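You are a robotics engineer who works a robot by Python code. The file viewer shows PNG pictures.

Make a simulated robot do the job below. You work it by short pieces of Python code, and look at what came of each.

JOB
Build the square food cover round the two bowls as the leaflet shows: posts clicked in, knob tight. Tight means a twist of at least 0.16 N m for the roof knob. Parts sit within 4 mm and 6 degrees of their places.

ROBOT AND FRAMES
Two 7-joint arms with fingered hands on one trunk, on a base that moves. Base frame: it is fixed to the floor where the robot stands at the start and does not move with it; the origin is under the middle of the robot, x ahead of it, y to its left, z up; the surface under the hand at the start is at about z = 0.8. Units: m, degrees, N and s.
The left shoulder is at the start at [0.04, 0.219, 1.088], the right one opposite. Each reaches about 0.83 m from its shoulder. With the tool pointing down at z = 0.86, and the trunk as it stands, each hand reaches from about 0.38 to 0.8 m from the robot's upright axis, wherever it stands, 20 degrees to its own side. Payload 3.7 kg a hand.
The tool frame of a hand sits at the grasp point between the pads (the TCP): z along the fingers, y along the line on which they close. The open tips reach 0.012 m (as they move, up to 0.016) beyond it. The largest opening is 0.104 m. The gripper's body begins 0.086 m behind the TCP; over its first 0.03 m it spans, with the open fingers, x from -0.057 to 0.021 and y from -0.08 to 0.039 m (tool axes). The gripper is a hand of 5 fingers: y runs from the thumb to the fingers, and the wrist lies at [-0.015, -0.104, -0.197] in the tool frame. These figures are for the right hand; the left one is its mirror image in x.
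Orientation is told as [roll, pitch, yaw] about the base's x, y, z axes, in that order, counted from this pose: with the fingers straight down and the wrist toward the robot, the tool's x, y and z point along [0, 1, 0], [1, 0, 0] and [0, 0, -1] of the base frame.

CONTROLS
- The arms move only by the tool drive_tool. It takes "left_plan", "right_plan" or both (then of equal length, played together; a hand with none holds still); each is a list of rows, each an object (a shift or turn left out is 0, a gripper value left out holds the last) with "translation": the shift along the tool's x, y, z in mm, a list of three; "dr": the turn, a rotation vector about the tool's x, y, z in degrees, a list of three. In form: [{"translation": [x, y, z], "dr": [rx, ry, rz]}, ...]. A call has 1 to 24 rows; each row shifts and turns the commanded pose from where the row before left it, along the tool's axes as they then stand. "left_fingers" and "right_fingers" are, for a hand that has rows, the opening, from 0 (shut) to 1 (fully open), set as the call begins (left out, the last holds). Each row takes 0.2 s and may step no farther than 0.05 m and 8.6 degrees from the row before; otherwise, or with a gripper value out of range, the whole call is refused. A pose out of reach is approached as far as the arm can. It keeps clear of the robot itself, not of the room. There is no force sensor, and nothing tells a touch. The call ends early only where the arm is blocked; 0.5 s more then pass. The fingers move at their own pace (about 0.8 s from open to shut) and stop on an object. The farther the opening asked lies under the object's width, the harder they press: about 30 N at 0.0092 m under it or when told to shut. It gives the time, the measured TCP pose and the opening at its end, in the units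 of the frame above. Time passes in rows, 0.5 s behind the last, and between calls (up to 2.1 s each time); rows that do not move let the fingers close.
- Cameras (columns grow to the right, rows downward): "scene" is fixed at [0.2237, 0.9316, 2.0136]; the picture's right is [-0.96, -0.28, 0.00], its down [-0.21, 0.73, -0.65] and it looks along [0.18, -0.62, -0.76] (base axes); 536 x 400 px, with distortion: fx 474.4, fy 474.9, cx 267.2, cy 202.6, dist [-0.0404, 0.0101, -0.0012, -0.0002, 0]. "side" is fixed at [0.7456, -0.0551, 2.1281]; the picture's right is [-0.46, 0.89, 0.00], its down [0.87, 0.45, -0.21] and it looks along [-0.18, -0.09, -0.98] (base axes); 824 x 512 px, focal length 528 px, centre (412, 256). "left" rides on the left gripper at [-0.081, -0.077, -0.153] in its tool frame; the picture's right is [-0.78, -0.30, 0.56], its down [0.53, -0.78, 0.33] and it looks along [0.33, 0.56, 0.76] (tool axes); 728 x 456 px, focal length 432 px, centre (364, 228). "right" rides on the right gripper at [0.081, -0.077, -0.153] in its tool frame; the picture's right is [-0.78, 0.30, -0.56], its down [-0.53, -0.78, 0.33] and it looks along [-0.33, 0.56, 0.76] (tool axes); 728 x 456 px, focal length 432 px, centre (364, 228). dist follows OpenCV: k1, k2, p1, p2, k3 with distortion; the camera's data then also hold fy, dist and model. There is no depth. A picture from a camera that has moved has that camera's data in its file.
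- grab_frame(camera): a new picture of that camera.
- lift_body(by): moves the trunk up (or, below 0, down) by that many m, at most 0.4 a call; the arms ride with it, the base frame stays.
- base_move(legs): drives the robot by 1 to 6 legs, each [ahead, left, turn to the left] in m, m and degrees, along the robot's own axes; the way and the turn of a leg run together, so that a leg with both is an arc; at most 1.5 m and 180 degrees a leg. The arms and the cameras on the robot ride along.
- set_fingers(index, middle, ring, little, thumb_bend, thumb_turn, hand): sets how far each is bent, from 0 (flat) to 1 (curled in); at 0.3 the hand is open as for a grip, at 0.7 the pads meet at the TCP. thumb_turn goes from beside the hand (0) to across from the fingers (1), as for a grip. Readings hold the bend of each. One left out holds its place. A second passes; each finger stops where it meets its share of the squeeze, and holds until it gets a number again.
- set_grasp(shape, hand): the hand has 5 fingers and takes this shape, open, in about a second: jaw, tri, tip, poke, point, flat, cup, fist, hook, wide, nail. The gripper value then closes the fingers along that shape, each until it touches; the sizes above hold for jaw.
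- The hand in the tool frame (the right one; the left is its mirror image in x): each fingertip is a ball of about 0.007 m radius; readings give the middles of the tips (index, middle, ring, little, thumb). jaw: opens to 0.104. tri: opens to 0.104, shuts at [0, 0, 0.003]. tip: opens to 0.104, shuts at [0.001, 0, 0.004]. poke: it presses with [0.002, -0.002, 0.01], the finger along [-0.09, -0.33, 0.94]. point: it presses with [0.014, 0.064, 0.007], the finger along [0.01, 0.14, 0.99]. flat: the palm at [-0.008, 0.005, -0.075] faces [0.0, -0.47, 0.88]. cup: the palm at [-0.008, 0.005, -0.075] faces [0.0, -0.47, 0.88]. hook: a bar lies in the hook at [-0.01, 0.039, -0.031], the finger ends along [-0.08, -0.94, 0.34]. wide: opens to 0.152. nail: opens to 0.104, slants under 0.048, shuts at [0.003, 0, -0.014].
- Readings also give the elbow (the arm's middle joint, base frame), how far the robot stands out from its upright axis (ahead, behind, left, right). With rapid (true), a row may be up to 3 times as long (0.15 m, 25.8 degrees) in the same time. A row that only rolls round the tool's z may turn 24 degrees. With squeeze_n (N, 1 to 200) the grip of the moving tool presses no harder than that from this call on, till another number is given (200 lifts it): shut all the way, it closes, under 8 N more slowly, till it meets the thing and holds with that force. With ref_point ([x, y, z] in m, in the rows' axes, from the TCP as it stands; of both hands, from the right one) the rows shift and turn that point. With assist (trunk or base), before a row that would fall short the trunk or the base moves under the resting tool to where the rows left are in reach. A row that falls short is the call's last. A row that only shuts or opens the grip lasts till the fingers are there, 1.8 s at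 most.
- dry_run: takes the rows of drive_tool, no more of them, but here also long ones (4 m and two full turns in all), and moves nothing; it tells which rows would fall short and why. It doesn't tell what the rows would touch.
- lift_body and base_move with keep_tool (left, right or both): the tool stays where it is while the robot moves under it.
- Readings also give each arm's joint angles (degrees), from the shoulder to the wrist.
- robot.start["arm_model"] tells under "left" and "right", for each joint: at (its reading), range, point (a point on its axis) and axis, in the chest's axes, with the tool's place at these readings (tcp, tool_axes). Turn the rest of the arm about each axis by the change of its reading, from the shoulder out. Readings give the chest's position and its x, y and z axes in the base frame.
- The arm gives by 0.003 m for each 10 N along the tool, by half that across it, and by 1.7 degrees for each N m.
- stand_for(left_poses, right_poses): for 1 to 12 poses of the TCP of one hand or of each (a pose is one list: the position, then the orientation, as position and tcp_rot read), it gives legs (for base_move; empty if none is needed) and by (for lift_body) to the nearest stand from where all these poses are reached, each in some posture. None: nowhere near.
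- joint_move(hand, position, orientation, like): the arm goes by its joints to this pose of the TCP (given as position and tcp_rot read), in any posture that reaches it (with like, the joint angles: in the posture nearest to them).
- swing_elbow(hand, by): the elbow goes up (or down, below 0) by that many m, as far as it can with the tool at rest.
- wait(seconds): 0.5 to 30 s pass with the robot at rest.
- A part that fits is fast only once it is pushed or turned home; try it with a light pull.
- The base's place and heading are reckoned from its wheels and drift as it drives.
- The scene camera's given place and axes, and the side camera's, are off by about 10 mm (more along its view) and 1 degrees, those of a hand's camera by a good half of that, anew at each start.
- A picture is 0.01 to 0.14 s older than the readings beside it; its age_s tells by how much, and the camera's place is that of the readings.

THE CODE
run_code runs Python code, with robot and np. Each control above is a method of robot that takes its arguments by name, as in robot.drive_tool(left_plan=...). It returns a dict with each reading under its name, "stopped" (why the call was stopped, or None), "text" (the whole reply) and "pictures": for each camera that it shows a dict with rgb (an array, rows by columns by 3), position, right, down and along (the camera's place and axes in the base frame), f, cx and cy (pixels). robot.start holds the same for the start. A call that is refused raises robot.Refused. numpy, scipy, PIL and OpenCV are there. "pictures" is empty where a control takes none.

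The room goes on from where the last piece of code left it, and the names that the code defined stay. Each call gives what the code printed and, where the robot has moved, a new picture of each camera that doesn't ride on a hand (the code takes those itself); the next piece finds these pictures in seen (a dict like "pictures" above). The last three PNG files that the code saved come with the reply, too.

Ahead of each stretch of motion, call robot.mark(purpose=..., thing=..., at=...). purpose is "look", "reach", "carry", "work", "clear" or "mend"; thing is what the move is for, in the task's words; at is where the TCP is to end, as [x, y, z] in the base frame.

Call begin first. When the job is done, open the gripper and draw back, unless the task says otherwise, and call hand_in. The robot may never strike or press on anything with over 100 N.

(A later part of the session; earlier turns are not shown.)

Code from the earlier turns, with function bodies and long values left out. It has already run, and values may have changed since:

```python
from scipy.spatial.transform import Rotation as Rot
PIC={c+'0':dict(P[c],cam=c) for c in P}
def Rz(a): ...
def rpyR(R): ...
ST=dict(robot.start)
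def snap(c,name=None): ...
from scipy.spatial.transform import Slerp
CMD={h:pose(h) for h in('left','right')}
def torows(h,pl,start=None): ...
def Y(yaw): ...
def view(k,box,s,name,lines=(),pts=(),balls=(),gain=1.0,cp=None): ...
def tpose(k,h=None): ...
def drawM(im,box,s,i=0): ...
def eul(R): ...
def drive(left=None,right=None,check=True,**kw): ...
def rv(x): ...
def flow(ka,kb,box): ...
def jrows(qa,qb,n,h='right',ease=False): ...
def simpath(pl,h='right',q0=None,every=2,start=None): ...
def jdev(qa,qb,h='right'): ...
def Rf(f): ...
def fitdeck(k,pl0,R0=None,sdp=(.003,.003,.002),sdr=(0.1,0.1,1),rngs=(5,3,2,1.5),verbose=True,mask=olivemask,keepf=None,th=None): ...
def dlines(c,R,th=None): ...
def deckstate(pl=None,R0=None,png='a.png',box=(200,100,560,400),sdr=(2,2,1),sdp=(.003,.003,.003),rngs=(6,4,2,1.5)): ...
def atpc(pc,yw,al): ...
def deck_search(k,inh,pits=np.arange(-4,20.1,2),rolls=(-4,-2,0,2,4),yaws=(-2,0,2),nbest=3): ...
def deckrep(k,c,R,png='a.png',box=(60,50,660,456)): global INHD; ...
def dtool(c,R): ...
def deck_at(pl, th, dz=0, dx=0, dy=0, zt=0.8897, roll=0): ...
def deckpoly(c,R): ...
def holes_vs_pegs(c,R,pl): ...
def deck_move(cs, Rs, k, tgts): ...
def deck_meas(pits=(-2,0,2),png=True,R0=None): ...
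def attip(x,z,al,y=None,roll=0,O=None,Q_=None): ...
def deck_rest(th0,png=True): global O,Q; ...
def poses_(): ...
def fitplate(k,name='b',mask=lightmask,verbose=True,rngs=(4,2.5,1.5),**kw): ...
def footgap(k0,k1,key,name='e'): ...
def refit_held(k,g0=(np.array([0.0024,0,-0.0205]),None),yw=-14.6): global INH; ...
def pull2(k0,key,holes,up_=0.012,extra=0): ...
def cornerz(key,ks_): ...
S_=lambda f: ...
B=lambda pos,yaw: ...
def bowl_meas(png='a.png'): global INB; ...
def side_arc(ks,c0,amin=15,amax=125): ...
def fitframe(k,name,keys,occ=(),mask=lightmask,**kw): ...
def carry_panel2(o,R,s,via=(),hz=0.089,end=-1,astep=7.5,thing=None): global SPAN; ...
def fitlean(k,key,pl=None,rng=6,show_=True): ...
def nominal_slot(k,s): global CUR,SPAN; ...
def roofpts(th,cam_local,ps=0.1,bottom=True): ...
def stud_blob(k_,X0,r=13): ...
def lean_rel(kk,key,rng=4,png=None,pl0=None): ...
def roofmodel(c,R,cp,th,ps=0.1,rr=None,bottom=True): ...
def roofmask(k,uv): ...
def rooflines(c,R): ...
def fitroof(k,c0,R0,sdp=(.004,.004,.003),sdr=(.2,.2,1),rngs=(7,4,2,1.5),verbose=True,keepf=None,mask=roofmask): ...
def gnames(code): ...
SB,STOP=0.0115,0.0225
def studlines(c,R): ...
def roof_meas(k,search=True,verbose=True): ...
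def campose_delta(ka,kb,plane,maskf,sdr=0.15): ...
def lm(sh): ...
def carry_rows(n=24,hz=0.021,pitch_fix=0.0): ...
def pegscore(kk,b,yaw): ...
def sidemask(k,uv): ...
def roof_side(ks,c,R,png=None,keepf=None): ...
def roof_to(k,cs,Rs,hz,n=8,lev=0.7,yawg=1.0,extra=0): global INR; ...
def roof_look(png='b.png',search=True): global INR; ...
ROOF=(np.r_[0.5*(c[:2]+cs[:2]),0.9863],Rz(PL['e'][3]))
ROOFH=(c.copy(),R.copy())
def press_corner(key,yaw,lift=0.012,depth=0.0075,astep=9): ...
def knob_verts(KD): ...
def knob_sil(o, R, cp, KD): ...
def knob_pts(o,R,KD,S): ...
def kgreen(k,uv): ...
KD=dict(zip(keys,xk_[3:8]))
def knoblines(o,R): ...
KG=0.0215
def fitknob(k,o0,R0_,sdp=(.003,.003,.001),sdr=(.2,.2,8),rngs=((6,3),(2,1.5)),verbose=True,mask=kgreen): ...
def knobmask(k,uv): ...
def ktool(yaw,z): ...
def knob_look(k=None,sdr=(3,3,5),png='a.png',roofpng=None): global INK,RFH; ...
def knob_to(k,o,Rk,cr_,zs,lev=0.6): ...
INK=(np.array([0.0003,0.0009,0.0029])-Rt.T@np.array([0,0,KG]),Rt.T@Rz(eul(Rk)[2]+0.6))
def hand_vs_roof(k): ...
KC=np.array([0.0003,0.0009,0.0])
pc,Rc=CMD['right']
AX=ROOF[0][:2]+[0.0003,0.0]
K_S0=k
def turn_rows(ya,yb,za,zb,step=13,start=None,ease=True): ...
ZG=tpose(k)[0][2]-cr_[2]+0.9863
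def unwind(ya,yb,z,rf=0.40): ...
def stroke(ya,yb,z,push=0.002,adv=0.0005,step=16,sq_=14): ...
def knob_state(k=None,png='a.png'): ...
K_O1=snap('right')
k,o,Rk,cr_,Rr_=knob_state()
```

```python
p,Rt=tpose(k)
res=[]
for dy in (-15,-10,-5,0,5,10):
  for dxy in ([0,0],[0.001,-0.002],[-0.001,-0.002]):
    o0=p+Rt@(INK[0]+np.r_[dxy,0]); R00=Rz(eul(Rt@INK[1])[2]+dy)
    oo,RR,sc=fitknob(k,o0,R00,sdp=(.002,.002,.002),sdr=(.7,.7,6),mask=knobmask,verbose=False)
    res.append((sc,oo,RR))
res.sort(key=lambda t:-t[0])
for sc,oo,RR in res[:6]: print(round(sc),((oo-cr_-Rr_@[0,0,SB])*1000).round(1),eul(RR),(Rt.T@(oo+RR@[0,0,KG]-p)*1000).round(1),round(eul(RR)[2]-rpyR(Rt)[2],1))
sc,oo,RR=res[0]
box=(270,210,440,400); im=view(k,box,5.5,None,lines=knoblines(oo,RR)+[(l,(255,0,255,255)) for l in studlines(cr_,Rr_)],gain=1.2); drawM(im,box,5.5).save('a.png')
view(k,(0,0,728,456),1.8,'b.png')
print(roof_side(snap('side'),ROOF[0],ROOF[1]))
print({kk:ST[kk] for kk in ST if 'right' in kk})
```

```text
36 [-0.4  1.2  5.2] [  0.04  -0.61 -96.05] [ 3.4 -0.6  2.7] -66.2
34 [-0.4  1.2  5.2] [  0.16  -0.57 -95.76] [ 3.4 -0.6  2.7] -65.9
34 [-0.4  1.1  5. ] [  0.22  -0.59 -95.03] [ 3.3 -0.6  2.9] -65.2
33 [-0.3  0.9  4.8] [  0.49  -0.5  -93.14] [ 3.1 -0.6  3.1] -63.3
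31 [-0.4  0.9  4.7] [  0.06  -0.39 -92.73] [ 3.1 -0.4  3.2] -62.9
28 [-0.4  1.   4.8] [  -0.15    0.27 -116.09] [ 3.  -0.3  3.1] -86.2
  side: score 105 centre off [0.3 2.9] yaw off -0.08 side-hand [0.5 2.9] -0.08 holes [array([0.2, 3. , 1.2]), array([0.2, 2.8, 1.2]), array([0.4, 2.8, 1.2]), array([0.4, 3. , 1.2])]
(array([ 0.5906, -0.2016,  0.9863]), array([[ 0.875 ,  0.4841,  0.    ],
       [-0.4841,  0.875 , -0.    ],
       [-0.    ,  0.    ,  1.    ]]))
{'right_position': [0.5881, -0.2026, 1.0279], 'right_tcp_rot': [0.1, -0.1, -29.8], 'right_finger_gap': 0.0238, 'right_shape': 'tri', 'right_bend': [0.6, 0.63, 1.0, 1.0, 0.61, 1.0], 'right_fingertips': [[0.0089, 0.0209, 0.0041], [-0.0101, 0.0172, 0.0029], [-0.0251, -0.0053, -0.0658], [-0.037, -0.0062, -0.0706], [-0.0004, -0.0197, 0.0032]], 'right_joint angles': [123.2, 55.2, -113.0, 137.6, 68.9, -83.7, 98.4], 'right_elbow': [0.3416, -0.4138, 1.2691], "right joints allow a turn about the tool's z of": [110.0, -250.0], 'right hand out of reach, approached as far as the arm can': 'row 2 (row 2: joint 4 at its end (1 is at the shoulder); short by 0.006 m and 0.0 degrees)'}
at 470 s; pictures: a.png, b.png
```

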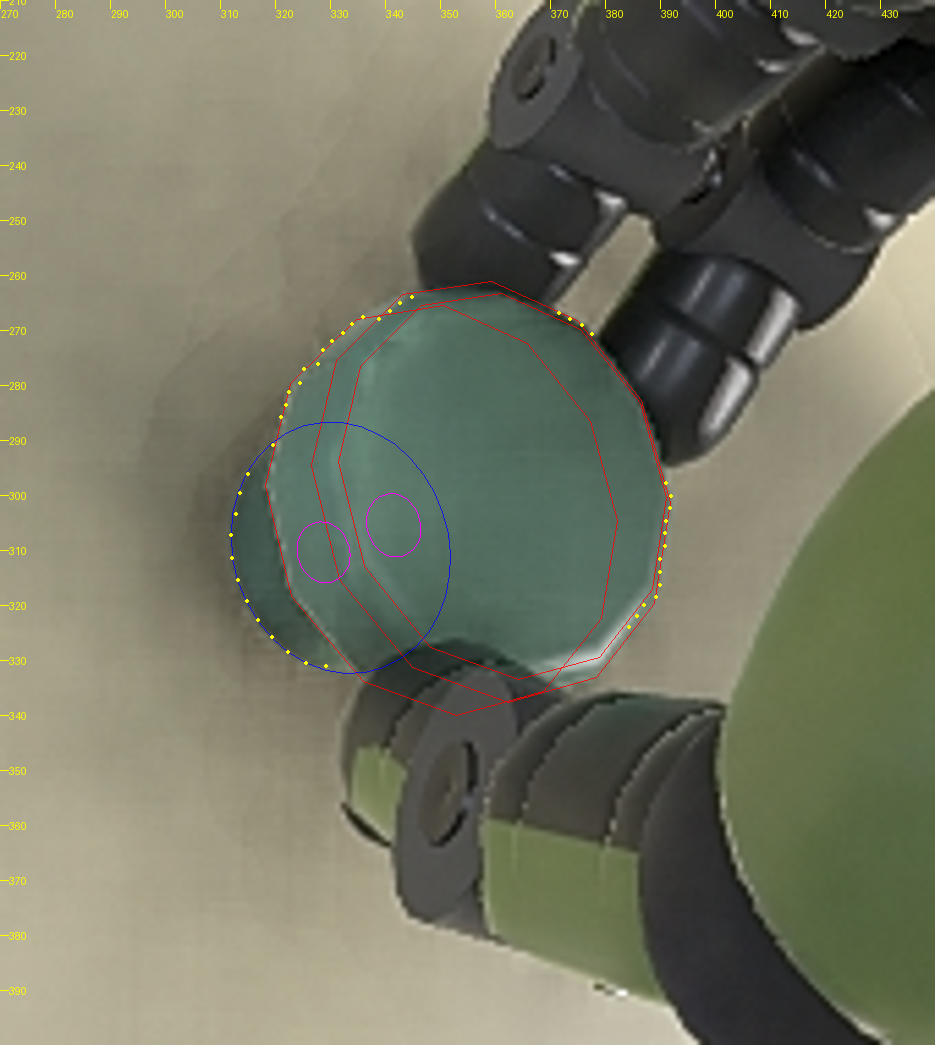

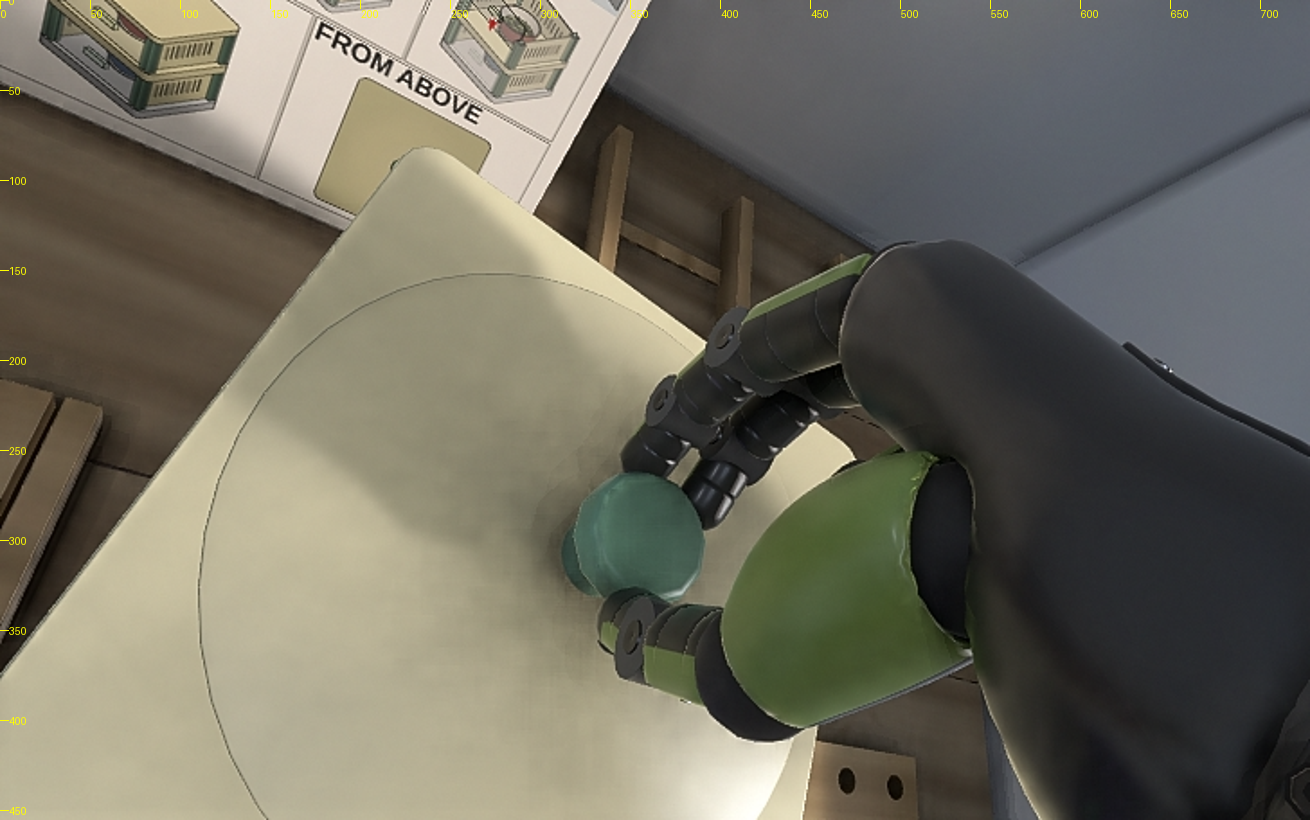

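```python
keys=list(PIC.keys()) if isinstance(PIC,dict) else list(range(len(PIC)))
print(keys[-22:])
for kk in keys[-22:]:
    P_=PIC[kk]
    if P_['rgb'].shape[1]!=728: continue
    try:
        p,Rt=tpose(kk)
    except Exception as e: print(kk,e); continue
    if np.linalg.norm(p[:2]-AX)>0.02: print(kk,'far',p.round(3)); continue
    c2,R2,sc=fitroof(kk,np.r_[ROOFH[0][:2],0.9863],ROOF[1],sdp=(.003,.003,.002),sdr=(.15,.15,1),rngs=(8,4,2,1.5),verbose=False)
    best=None
    for z0 in (0.002,0.004,0.006):
        for y0 in (0,7.5,15,22.5):
            oo,RR,s2=fitknob(kk,c2+R2@[0,0,SB+z0],Rz(y0),sdp=(.0002,.0002,.002),sdr=(.2,.2,6),mask=knobmask,verbose=False)
            if best is None or s2>best[0]: best=(s2,oo,RR)
    s2,oo,RR=best
    print(kk,'hand yaw',round(rpyR(Rt)[2],1),'TCP',((p-c2-R2@[0,0,SB])*1000).round(1),'roof',((c2-ROOF[0])*1000).round(1),round(eul(R2)[2],2),round(sc),'| knob',((oo-c2-R2@[0,0,SB])*1000).round(2),'yaw%30',round(eul(RR)[2]%30,1),'tilt',eul(RR)[:2],round(s2))
```

```text
['side301', 'right302', 'side303', 'left304', 'right305', 'right306', 'right307', 'right308', 'side309', 'right310', 'right311', 'right312', 'right313', 'right314', 'right315', 'right316', 'right317', 'right318', 'right319', 'right320', 'right321', 'side322']
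right302 hand yaw -35.4 TCP [ 2.4  0.5 10.9] roof [ 0.5  0.5 -0.2] -28.9 66 | knob [0. 0. 2.] yaw%30 0.0 tilt [0. 0.] 0
left304 far [0.764 0.423 1.039]
right305 far [ 0.696 -0.172  0.997]
right306 far [ 0.556 -0.095  0.997]
right307 far [ 0.481 -0.234  0.997]
right308 far [ 0.62  -0.31   0.997]
right310 far [ 0.713 -0.343  0.88 ]
right311 far [ 0.711 -0.346  0.829]
right312 far [ 0.71  -0.345  0.827]
right313 hand yaw 150.0 TCP [ 0.8  1.6 54.6] roof [-0.5  0.3 -1. ] -29.01 55 | knob [-0.09 -0.01  3.91] yaw%30 26.1 tilt [ 0. -0.] 2
right314 hand yaw 150.0 TCP [-0.1 -1.4 38.5] roof [ 0.6 -0.7  0.6] -28.91 54 | knob [-1.22 -0.51 13.4 ] yaw%30 15.8 tilt [ 0.08 -0.05] 39
right315 hand yaw 150.0 TCP [ 1.6 -0.7 31.3] roof [-0.   0.4 -1.2] -28.88 48 | knob [ 0.18 -0.02  6.55] yaw%30 13.1 tilt [0.   0.01] 36
right316 hand yaw 149.9 TCP [ 1.1 -0.2 28.9] roof [ 2.2 -0.9 -0. ] -28.72 48 | knob [-0.05 -0.54  5.48] yaw%30 12.8 tilt [-0.01 -0.08] 37
right317 hand yaw -29.9 TCP [-0.8  0.7 29. ] roof [0.4 1.2 0.9] -29.22 64 | knob [-0.21  0.21  4.16] yaw%30 2.8 tilt [0.02 0.07] 30
right318 hand yaw 150.5 TCP [ 1.2 -0.7 29.4] roof [1.4 0.4 1.3] -28.95 51 | knob [-0.19 -0.45  4.96] yaw%30 18.6 tilt [-0.01 -0.06] 69
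right319 hand yaw -29.8 TCP [-0.6 -0.2 28.4] roof [1.  1.6 0.4] -29.11 64 | knob [-0.23  0.31  4.02] yaw%30 27.6 tilt [0.02 0.17] 30
right320 hand yaw 150.3 TCP [ 3.4  0.  29.8] roof [ 1.   0.9 -1. ] -28.79 52 | knob [-0.13 -0.5   4.2 ] yaw%30 21.0 tilt [ 0.06 -0.19] 63
right321 hand yaw -29.8 TCP [-1.6 -1.9 29.4] roof [2.1 2.7 0.9] -29.15 59 | knob [-0.15  0.33  3.67] yaw%30 28.0 tilt [-0.01  0.12] 31
at 470 s; pictures: none, as the robot has not moved
```

```python
def knob_c(kk,png=None):
    p,Rt=tpose(kk)
    c2,R2,sc=fitroof(kk,np.r_[ROOFN[:2],0.9863],ROOF[1],sdp=(.003,.003,.002),sdr=(.15,.15,1),rngs=(8,4,2,1.5),verbose=False)
    best=None
    for z0 in (0.0,0.002,0.004):
        for y0 in (0,7.5,15,22.5):
            oo,RR,s2=fitknob(kk,c2+R2@[0,0,SB+z0],Rz(y0),sdp=(.0002,.0002,.002),sdr=(.2,.2,6),mask=knobmask,verbose=False)
            if best is None or s2>best[0]: best=(s2,oo,RR)
    s2,oo,RR=best; sb=c2+R2@[0,0,SB]
    print(kk,'hand yaw',round(rpyR(Rt)[2],2),'cmd',round(rpyR(CMD['right'][1])[2],2),'lag',((p-CMD['right'][0])*1000).round(1),'stud in tool',(Rt.T@(sb-p)*1000).round(1),'roof',((c2-ROOF[0])*1000).round(1),round(eul(R2)[2],2),round(sc),'| knob',((oo-sb)*1000).round(2),'yaw%30',round(eul(RR)[2]%30,1),round(s2))
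    print('   tips',[ST['right_fingertips'][i] for i in (0,1,4)])
    if png: box=(270,210,440,400); im=view(kk,box,4,None,lines=knoblines(oo,RR)+[(l,(255,0,255,255)) for l in studlines(c2,R2)],gain=1.2); drawM(im,box,4).save(png)
    return dict(k=kk,p=p,Rt=Rt,sb=sb,o=oo,Rk=RR,c=c2,R=R2,st=Rt.T@(sb-p))
ROOFN=ROOF[0]+[0.001,0.0025,0]
AX=AX+[0.0003,0.002]
ZG=1.0264
robot.mark(purpose='work',thing='knob',at=[float(AX[0]),float(AX[1]),float(ZG)])
unwind(-30,160,ZG)
S=knob_c(snap('right'),'a.png')
roof_side(snap('side'),ROOF[0],ROOF[1]); print(ST['right_elbow'],ST['right_joint angles'])
```

```text
right 11 rows; meas-cmd mm [1.6 1.4 1.2] deg [-0.03  0.22  0.4 ] gap 0.0418 elbow [ 0.516 -0.25   1.225]
right323 hand yaw 160.4 cmd 160.0 lag [2.1 0.6 2.5] stud in tool [ 2.8  1.3 30.6] roof [1.5 0.5 0.5] -28.95 50 | knob [ 0.12 -0.37  4.22] yaw%30 25.2 70
   tips [[0.0087, 0.0282, 0.0038], [-0.0088, 0.0275, 0.0044], [0.0001, -0.0285, 0.0027]]
  side: score 86 centre off [-0.1  0.3] yaw off 0.04 side-hand [0.1 0.4] 0.04 holes [array([-0. ,  0.3,  1.2]), array([-0. ,  0.4,  1.2]), array([-0.2,  0.4,  1.2]), array([-0.2,  0.3,  1.2])]
[0.4374, -0.3714, 1.2253] [102.4, 39.0, -98.2, 88.0, 131.1, -110.8, -120.2]
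at 472 s; pictures: scene, side, a.png
```

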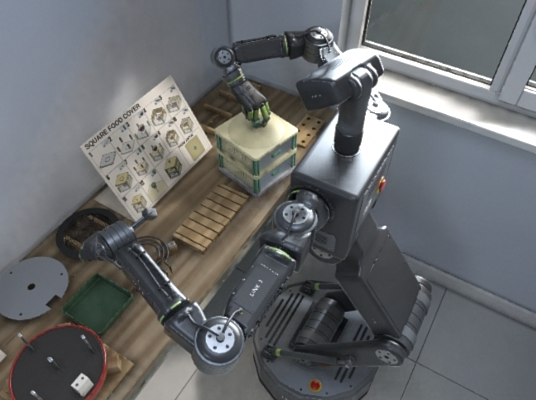

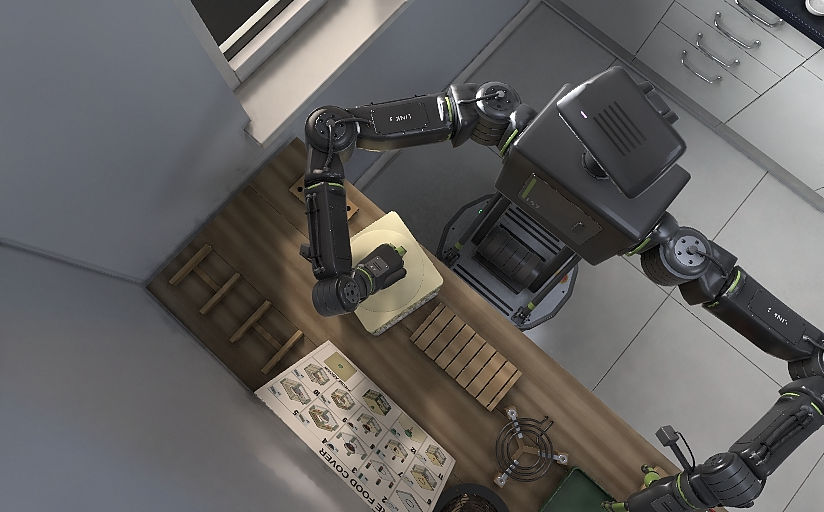

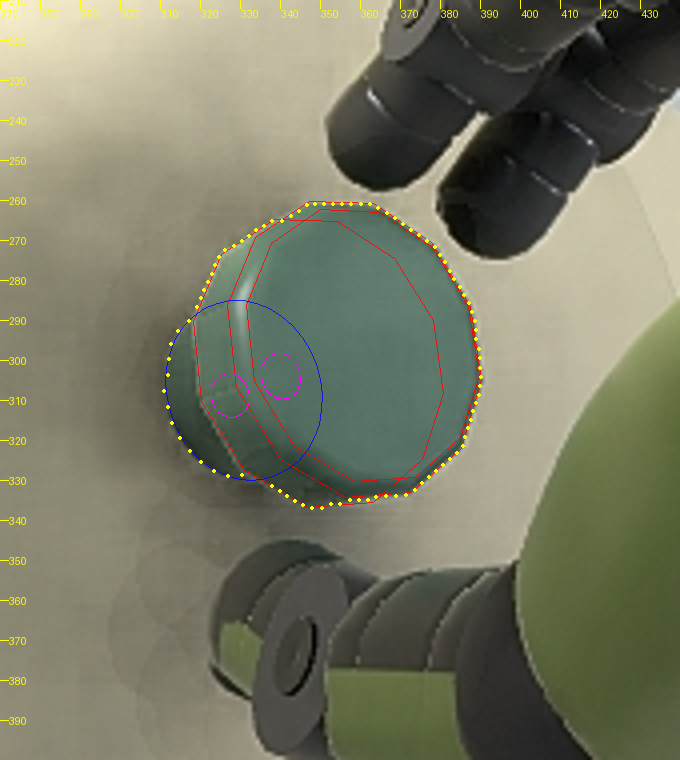

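```python
from PIL import Image
import cv2
def crop_en(kk,box=(295,245,415,355),s=4.5):
    a=PIC[kk]['rgb'][box[1]:box[3],box[0]:box[2]].astype(np.float32)
    g=a.mean(2); g=cv2.resize(g,None,fx=s,fy=s,interpolation=cv2.INTER_CUBIC)
    hp=g-cv2.GaussianBlur(g,(0,0),14); return np.clip(128+hp*14,0,255).astype(np.uint8)
rows=[np.hstack([crop_en(x) for x in ('right318','right320','right323')]),np.hstack([crop_en(x) for x in ('right317','right319','right321')])]
Image.fromarray(np.vstack(rows)).save('a.png')
def crop_c(kk,box=(295,245,415,355),s=4.5):
    a=PIC[kk]['rgb'][box[1]:box[3],box[0]:box[2]]; return cv2.resize(np.clip(a*1.3,0,255).astype(np.uint8),None,fx=s,fy=s,interpolation=cv2.INTER_CUBIC)
rows=[np.hstack([crop_c(x) for x in ('right318','right320','right323')]),np.hstack([crop_c(x) for x in ('right315','right316','right321')])]
Image.fromarray(np.vstack(rows)).save('b.png')
print(KD,KG,SB)
```

```text
{'R': np.float64(0.016807881405217974), 'H': np.float64(0.026701517541472958), 'c': np.float64(0.0014805133827574418), 'z0': np.float64(0.017783489705888108), 'r': np.float64(0.010901169814490219)} 0.0215 0.0115
at 472 s; pictures: a.png, b.png
```

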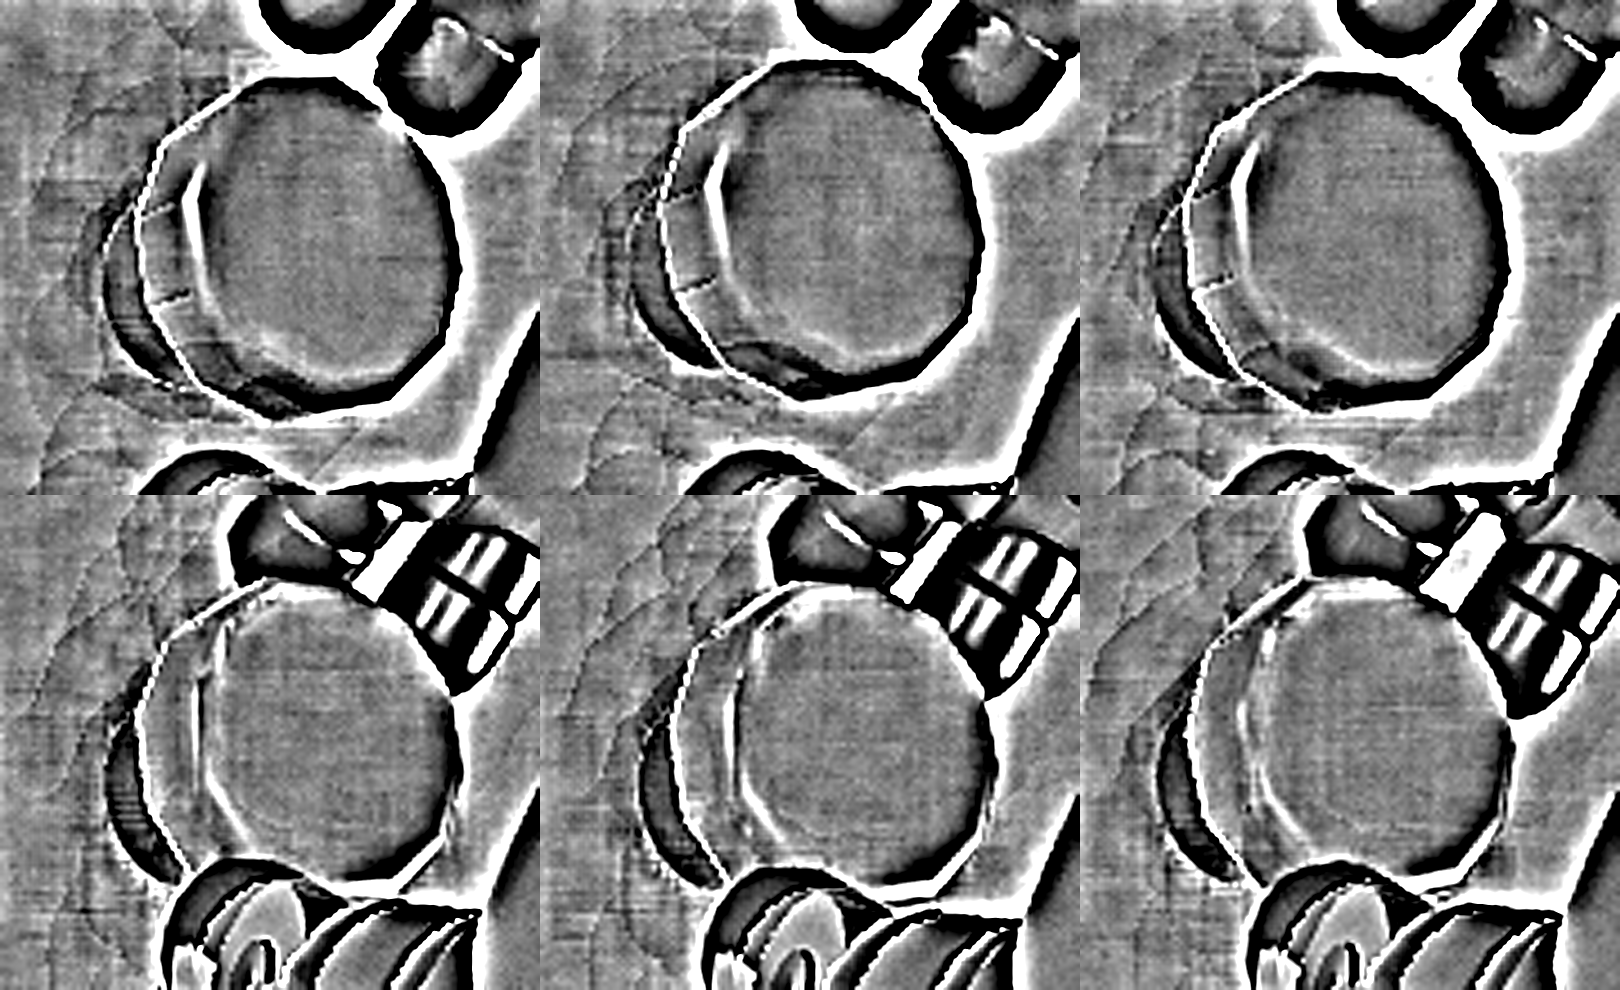

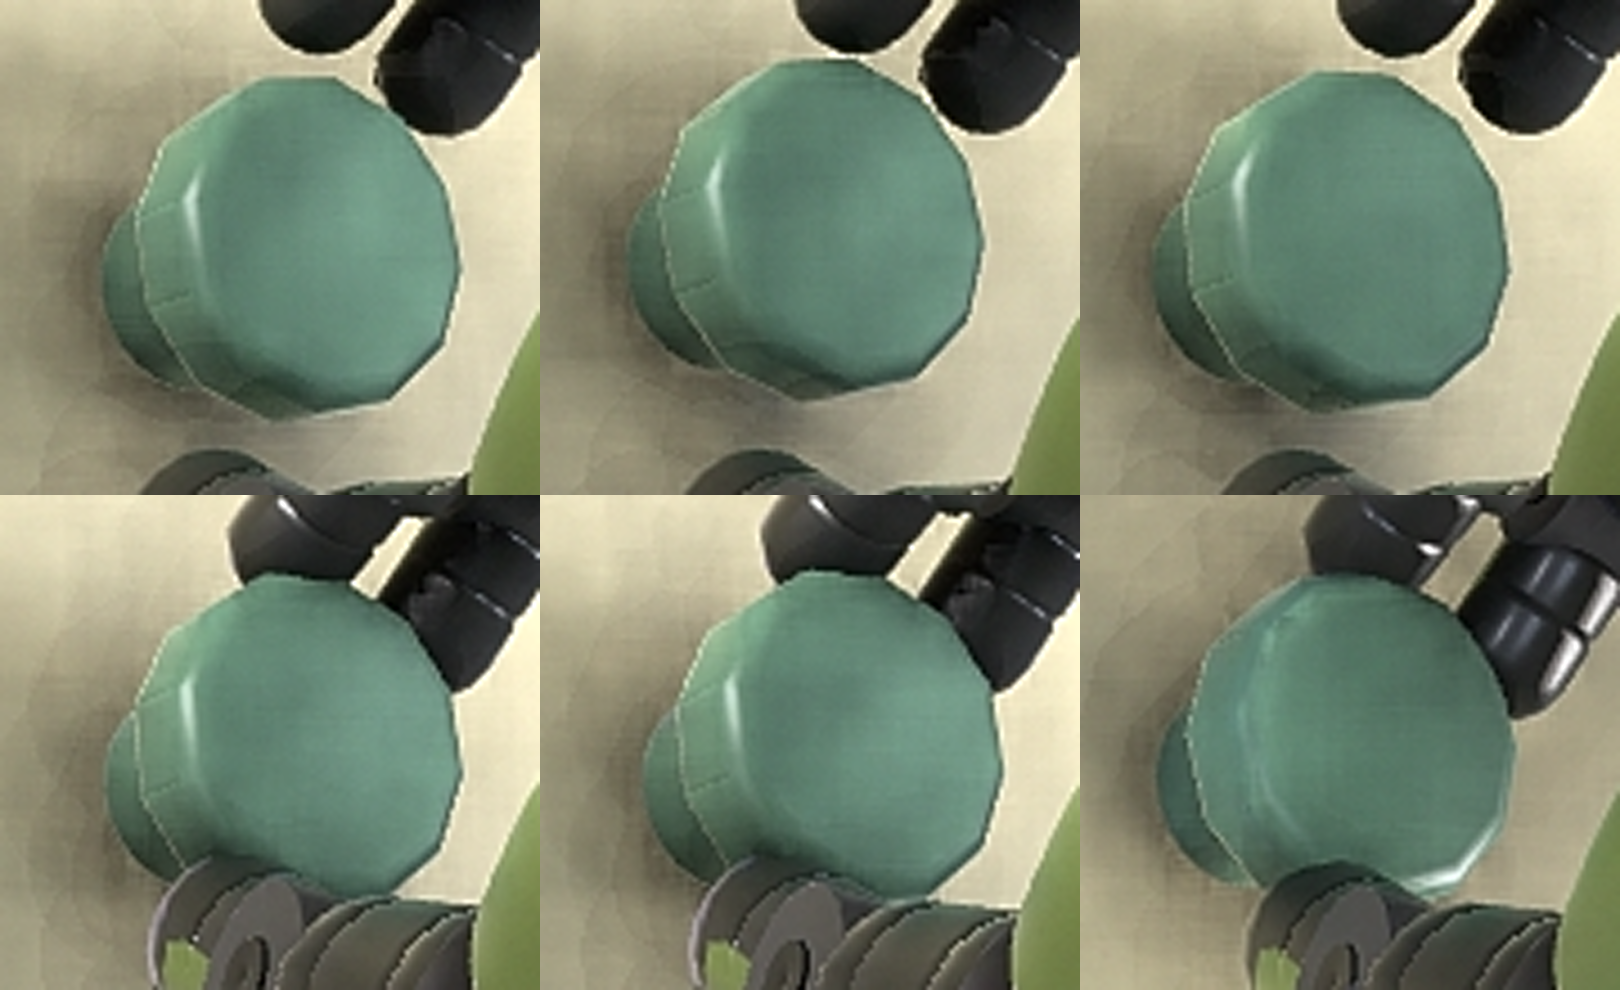

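```python
AX=ROOF[0][:2]+[-0.0005,0.0008]; ROOFN=ROOF[0]+[0.001,0.0005,0]
BIAS=np.array([-0.0022,0.0009])
def centre(S,tol=0.0012):
    e=S['st'][:2]-KC[:2]
    if np.linalg.norm(e)>tol:
        pc,Rc=CMD['right']; drive(right=[(pc+Rc@np.r_[e,0],Rc)])
def unwind2(ya,yb,z,rf=0.40):
    global AX
    pc,Rc=CMD['right']; st=(np.r_[pc[:2],z],Rc); rows=turn_rows(ya,yb,z,z,step=22,start=st); n=len(rows)
    rows=[(p+np.r_[BIAS,0]*max(0,(i+1-(n-4))/4),R) for i,(p,R) in enumerate(rows)]
    drive(right=[st]+rows,rf=rf)
ZG=1.0255
robot.mark(purpose='work',thing='knob',at=[float(AX[0]),float(AX[1]),float(ZG)])
e=S['st'][:2]-KC[:2]; pc,Rc=CMD['right']; drive(right=[(np.r_[(pc+Rc@np.r_[e,0])[:2],ZG],Rc)])
stroke(160,-35,ZG,push=0.002,adv=0.0007,step=16,sq_=14)
S1=knob_c(snap('right'),'b.png'); roof_side(snap('side'),ROOF[0],ROOF[1])
unwind2(-35,160,ZG)
S=knob_c(snap('right'),'a.png'); roof_side(snap('side'),ROOF[0],ROOF[1]);
```

```text
right 1 rows; meas-cmd mm [1.9 1.4 3.4] deg [-0.03  0.22  0.1 ] gap 0.0418 elbow [ 0.518 -0.253  1.223]
right 16 rows; meas-cmd mm [2.2 1.  2.9] deg [-0.06 -0.44  0.2 ] gap 0.0239 elbow [ 0.445 -0.306  1.274]
right325 hand yaw -34.73 cmd -35.0 lag [3.2 1.8 3.3] stud in tool [ 0.6 -0.1 28.4] roof [ 2.2  3.4 -0.1] -28.87 68 | knob [-0.17  0.37  2.94] yaw%30 3.6 28
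   tips [[0.009, 0.0182, 0.0038], [-0.0093, 0.0178, 0.004], [-0.0003, -0.0216, 0.0032]]
  side: score 90 centre off [-0.1  2.6] yaw off 0.04 side-hand [0.1 2.6] 0.04 holes [array([-0. ,  2.5,  1.2]), array([-0. ,  2.6,  1.2]), array([-0.1,  2.6,  1.2]), array([-0.1,  2.5,  1.2])]
right 11 rows; meas-cmd mm [2.1 1.7 1. ] deg [0.22 0.03 0.2 ] gap 0.0409 elbow [ 0.519 -0.251  1.222]
right327 hand yaw 160.21 cmd 160.0 lag [3.4 1.4 2.4] stud in tool [ 2.3 -0.6 29.6] roof [1.2 0.9 0.5] -28.88 53 | knob [ 0.14 -0.3   3.57] yaw%30 13.6 68
   tips [[0.0089, 0.0287, 0.0051], [-0.0091, 0.0281, 0.0046], [0.0, -0.0293, 0.0024]]
  side: score 89 centre off [-0.3  0.5] yaw off -0.05 side-hand [-0.1  0.5] -0.05 holes [array([-0.4,  0.5,  1.2]), array([-0.4,  0.4,  1.2]), array([-0.2,  0.4,  1.2]), array([-0.2,  0.5,  1.2])]
at 480 s; pictures: scene, side, b.png, a.png
```

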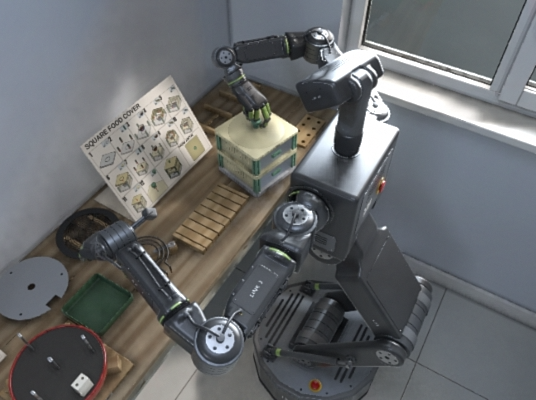

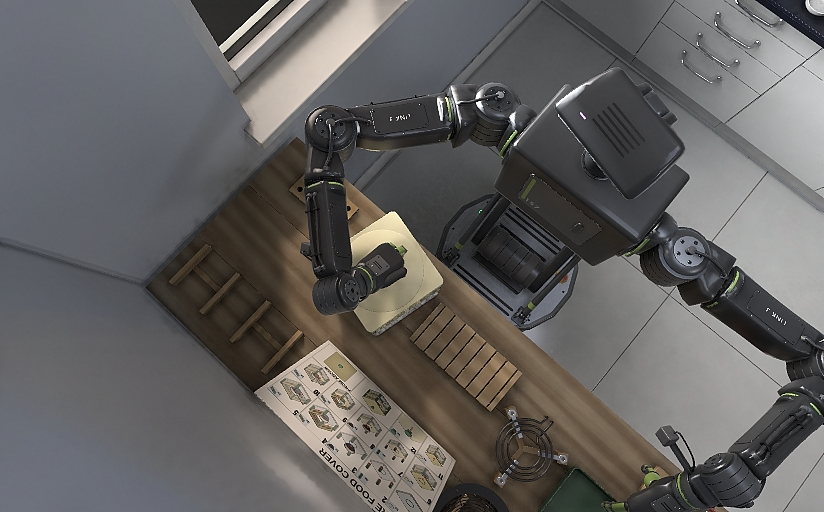

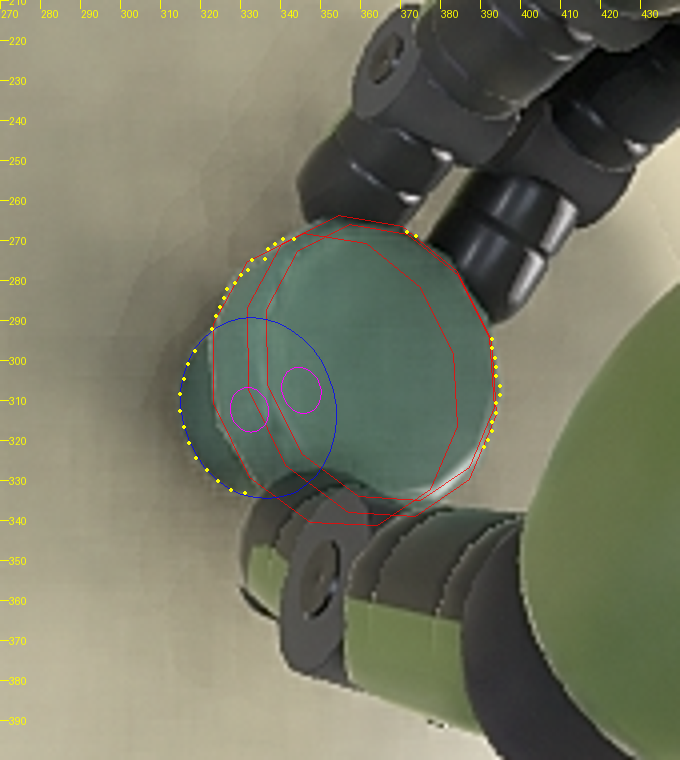

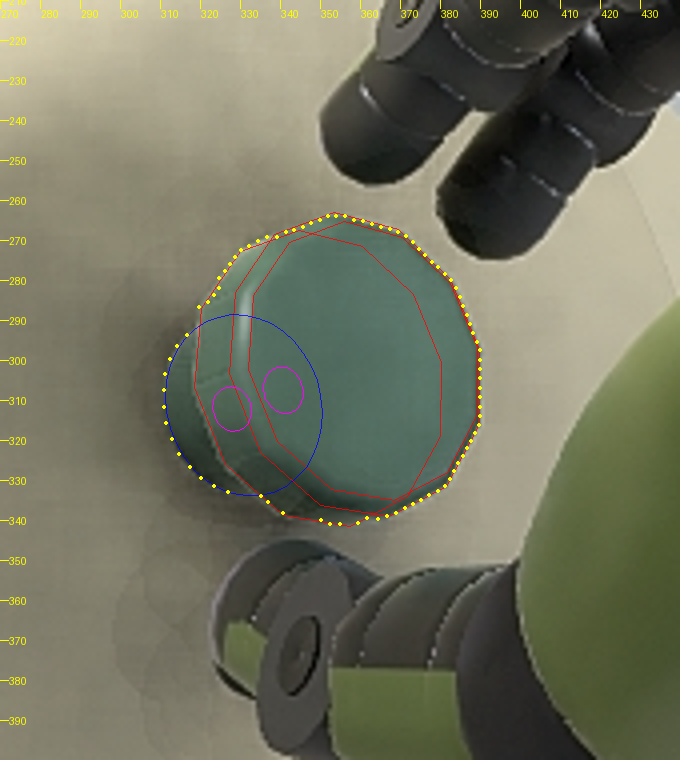

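```python
AX=ROOF[0][:2]+[-0.0016,-0.0008]; BIAS=np.array([-0.0004,0.0001])
for ya,yb in ((160,-50),(160,-60),(160,-70),(160,-80),(160,-100),(160,175),(160,190),(160,205)):
    rows=turn_rows(ya,yb,ZG,ZG,step=20)
    d=robot.dry_run(right_plan=torows('right',rows)); print(ya,yb,d['text'][:330])
```

```text
160 -50 every row is in reach
right fingertips at the last pose, as now bent (base frame): [[0.614, -0.218, 1.021], [0.601, -0.23, 1.022], [0.566, -0.214, 1.082], [0.556, -0.219, 1.088], [0.571, -0.18, 1.023]]
160 -60 every row is in reach
right fingertips at the last pose, as now bent (base frame): [[0.612, -0.222, 1.021], [0.596, -0.231, 1.022], [0.565, -0.209, 1.082], [0.554, -0.213, 1.088], [0.575, -0.178, 1.023]]
160 -70 every row is in reach
right fingertips at the last pose, as now bent (base frame): [[0.608, -0.226, 1.021], [0.591, -0.232, 1.022], [0.564, -0.205, 1.082], [0.553, -0.207, 1.088], [0.58, -0.175, 1.023]]
160 -80 every row is in reach
right fingertips at the last pose, as now bent (base frame): [[0.604, -0.228, 1.021], [0.586, -0.232, 1.022], [0.564, -0.2, 1.082], [0.553, -0.2, 1.088], [0.585, -0.174, 1.023]]
160 -100 every row is in reach
right fingertips at the last pose, as now bent (base frame): [[0.594, -0.232, 1.021], [0.577, -0.229, 1.022], [0.567, -0.191, 1.082], [0.556, -0.188, 1.088], [0.595, -0.174, 1.023]]
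160 175 every row is in reach
right fingertips at the last pose, as now bent (base frame): [[0.562, -0.208, 1.021], [0.563, -0.19, 1.022], [0.6, -0.178, 1.082], [0.602, -0.167, 1.089], [0.619, -0.204, 1.023]]
160 190 every row is in reach
right fingertips at the last pose, as now bent (base frame): [[0.565, -0.216, 1.021], [0.561, -0.198, 1.022], [0.593, -0.177, 1.082], [0.593, -0.165, 1.089], [0.619, -0.197, 1.023]]
160 205 every row is in reach
right fingertips at the last pose, as now bent (base frame): [[0.569, -0.223, 1.021], [0.561, -0.206, 1.022], [0.586, -0.177, 1.082], [0.583, -0.166, 1.089], [0.617, -0.19, 1.023]]
at 480 s; pictures: scene, side
```

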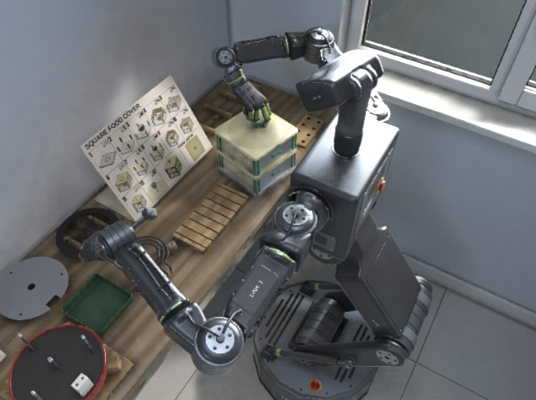

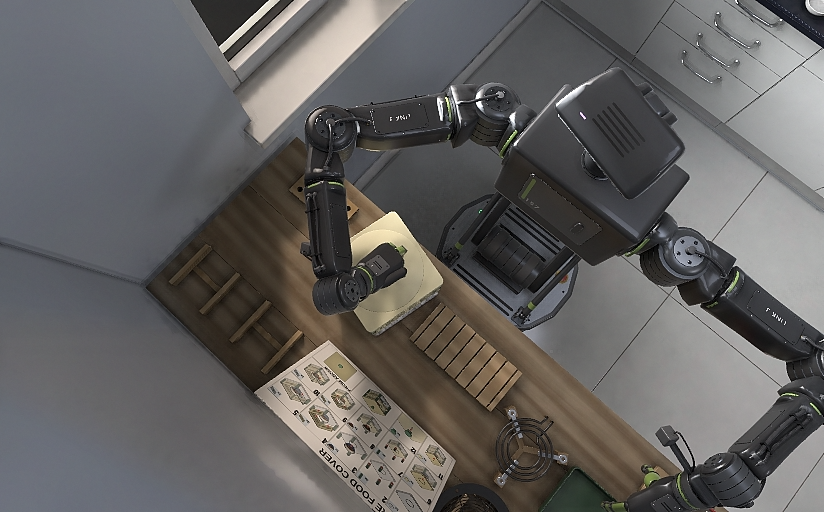

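```python
LOG=[]
def cycle(ya,yb,yn,sq_=8,step=19,push=0.0015):
    global S,AX,ZG
    S0=S; adv=(ya-yb)/360*0.001
    robot.mark(purpose='work',thing='knob',at=[float(AX[0]),float(AX[1]),float(ZG)])
    stroke(ya,yb,ZG,push=push,adv=adv,step=step,sq_=sq_)
    S1=knob_c(snap('right'),'b.png'); roof_side(snap('side'),ROOF[0],ROOF[1])
    ZG-=adv
    unwind2(yb,yn,ZG)
    S=knob_c(snap('right'),'a.png'); roof_side(snap('side'),ROOF[0],ROOF[1])
    d=(eul(S['Rk'])[2]-eul(S0['Rk'])[2]+(ya-yb)+15)%30-15; h=(S['o']-S['sb'])[2]*1000
    print('==> slip mod 30',round(d,1),'height',round(h,2),'head in tool z',round((S['Rt'].T@(S['o']+[0,0,KG]-S['p']))[2]*1000,1)); LOG.append((ya-yb,d,h))
    return d,h
ZG=1.0242
pc,Rc=CMD['right']; e=S['st'][:2]-KC[:2]
robot.mark(purpose='work',thing='knob',at=[float(AX[0]),float(AX[1]),float(ZG)])
drive(right=[(np.r_[(pc+Rc@np.r_[e,0])[:2],ZG],Rc)])
d,h=cycle(160,-68,160)
e=S['st'][:2]-KC[:2]
if -3<d<9 and np.linalg.norm(e)<0.0018 and h>1.5: d,h=cycle(160,-68,160)
```

```text
right 1 rows; meas-cmd mm [ 2.3  2.3 -0.4] deg [0.16 0.15 0.2 ] gap 0.0409 elbow [ 0.519 -0.249  1.218]
right 15 rows; meas-cmd mm [3.5 1.9 1.9] deg [ 0.11 -0.28  0.2 ] gap 0.026 elbow [ 0.489 -0.259  1.29 ]
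right329 hand yaw -67.64 cmd -68.0 lag [3.  1.1 2.4] stud in tool [-0.2  0.1 26.6] roof [0.8 0.9 0.1] -28.89 63 | knob [-0.12  0.29  2.41] yaw%30 29.9 27
   tips [[0.009, 0.0193, 0.004], [-0.0094, 0.0195, 0.003], [0.0001, -0.0221, 0.0028]]
  side: score 90 centre off [-0.4  0.9] yaw off 0.06 side-hand [-0.2  0.9] 0.06 holes [array([-0.3,  0.8,  1.2]), array([-0.3,  1. ,  1.2]), array([-0.4,  1. ,  1.2]), array([-0.4,  0.8,  1.2])]
right 13 rows; meas-cmd mm [3.6 1.8 0.1] deg [0.26 0.12 0.3 ] gap 0.041 elbow [ 0.519 -0.252  1.22 ]
right331 hand yaw 160.31 cmd 160.0 lag [ 2.5  0.7 -0.4] stud in tool [ 0.1  1.5 25.6] roof [-0.1  0.4 -0.3] -28.91 54 | knob [ 0.13 -0.37  3.04] yaw%30 28.5 68
   tips [[0.0086, 0.0279, 0.0042], [-0.0088, 0.0281, 0.0032], [0.0006, -0.0295, 0.0033]]
  side: score 85 centre off [-0.4  0.2] yaw off 0.18 side-hand [-0.2  0.3] 0.18 holes [array([-0.2, -0. ,  1.2]), array([-0.2,  0.5,  1.2]), array([-0.7,  0.5,  1.2]), array([-0.7, -0. ,  1.2])]
==> slip mod 30 2.9 height 3.04 head in tool z 1.1
right 15 rows; meas-cmd mm [3.4 1.8 1.4] deg [ 0.   -0.54  0.2 ] gap 0.0257 elbow [ 0.49  -0.256  1.286]
right333 hand yaw -67.74 cmd -68.0 lag [4.8 1.9 1.9] stud in tool [ 0.4  1.  25.6] roof [ 3.6  1.1 -0.1] -29.09 61 | knob [-0.12  0.38  2.07] yaw%30 11.9 25
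   tips [[0.0093, 0.0204, 0.0039], [-0.0087, 0.0203, 0.0032], [-0.0003, -0.0208, 0.0029]]
  side: score 88 centre off [0.9 1.6] yaw off -0.12 side-hand [1.1 1.6] -0.12 holes [array([0.7, 1.8, 1.2]), array([0.7, 1.4, 1.2]), array([1.1, 1.4, 1.2]), array([1.1, 1.8, 1.2])]
right 13 rows; meas-cmd mm [3.1 1.1 0.8] deg [0.16 0.15 0.1 ] gap 0.0413 elbow [ 0.52  -0.252  1.22 ]
right335 hand yaw 160.11 cmd 160.0 lag [2.5 0.4 0.7] stud in tool [-0.1  1.3 25.5] roof [0.3 0.3 0.3] -28.96 54 | knob [ 0.14 -0.47  2.45] yaw%30 13.5 60
   tips [[0.0091, 0.0286, 0.0039], [-0.0093, 0.0279, 0.004], [0.0002, -0.0293, 0.0033]]
  side: score 86 centre off [0.  0.3] yaw off -0.01 side-hand [0.2 0.3] -0.01 holes [array([0. , 0.3, 1.2]), array([0. , 0.3, 1.2]), array([0.1, 0.3, 1.2]), array([0.1, 0.3, 1.2])]
==> slip mod 30 3.0 height 2.45 head in tool z 1.5
at 495 s; pictures: scene, side, b.png, a.png
```

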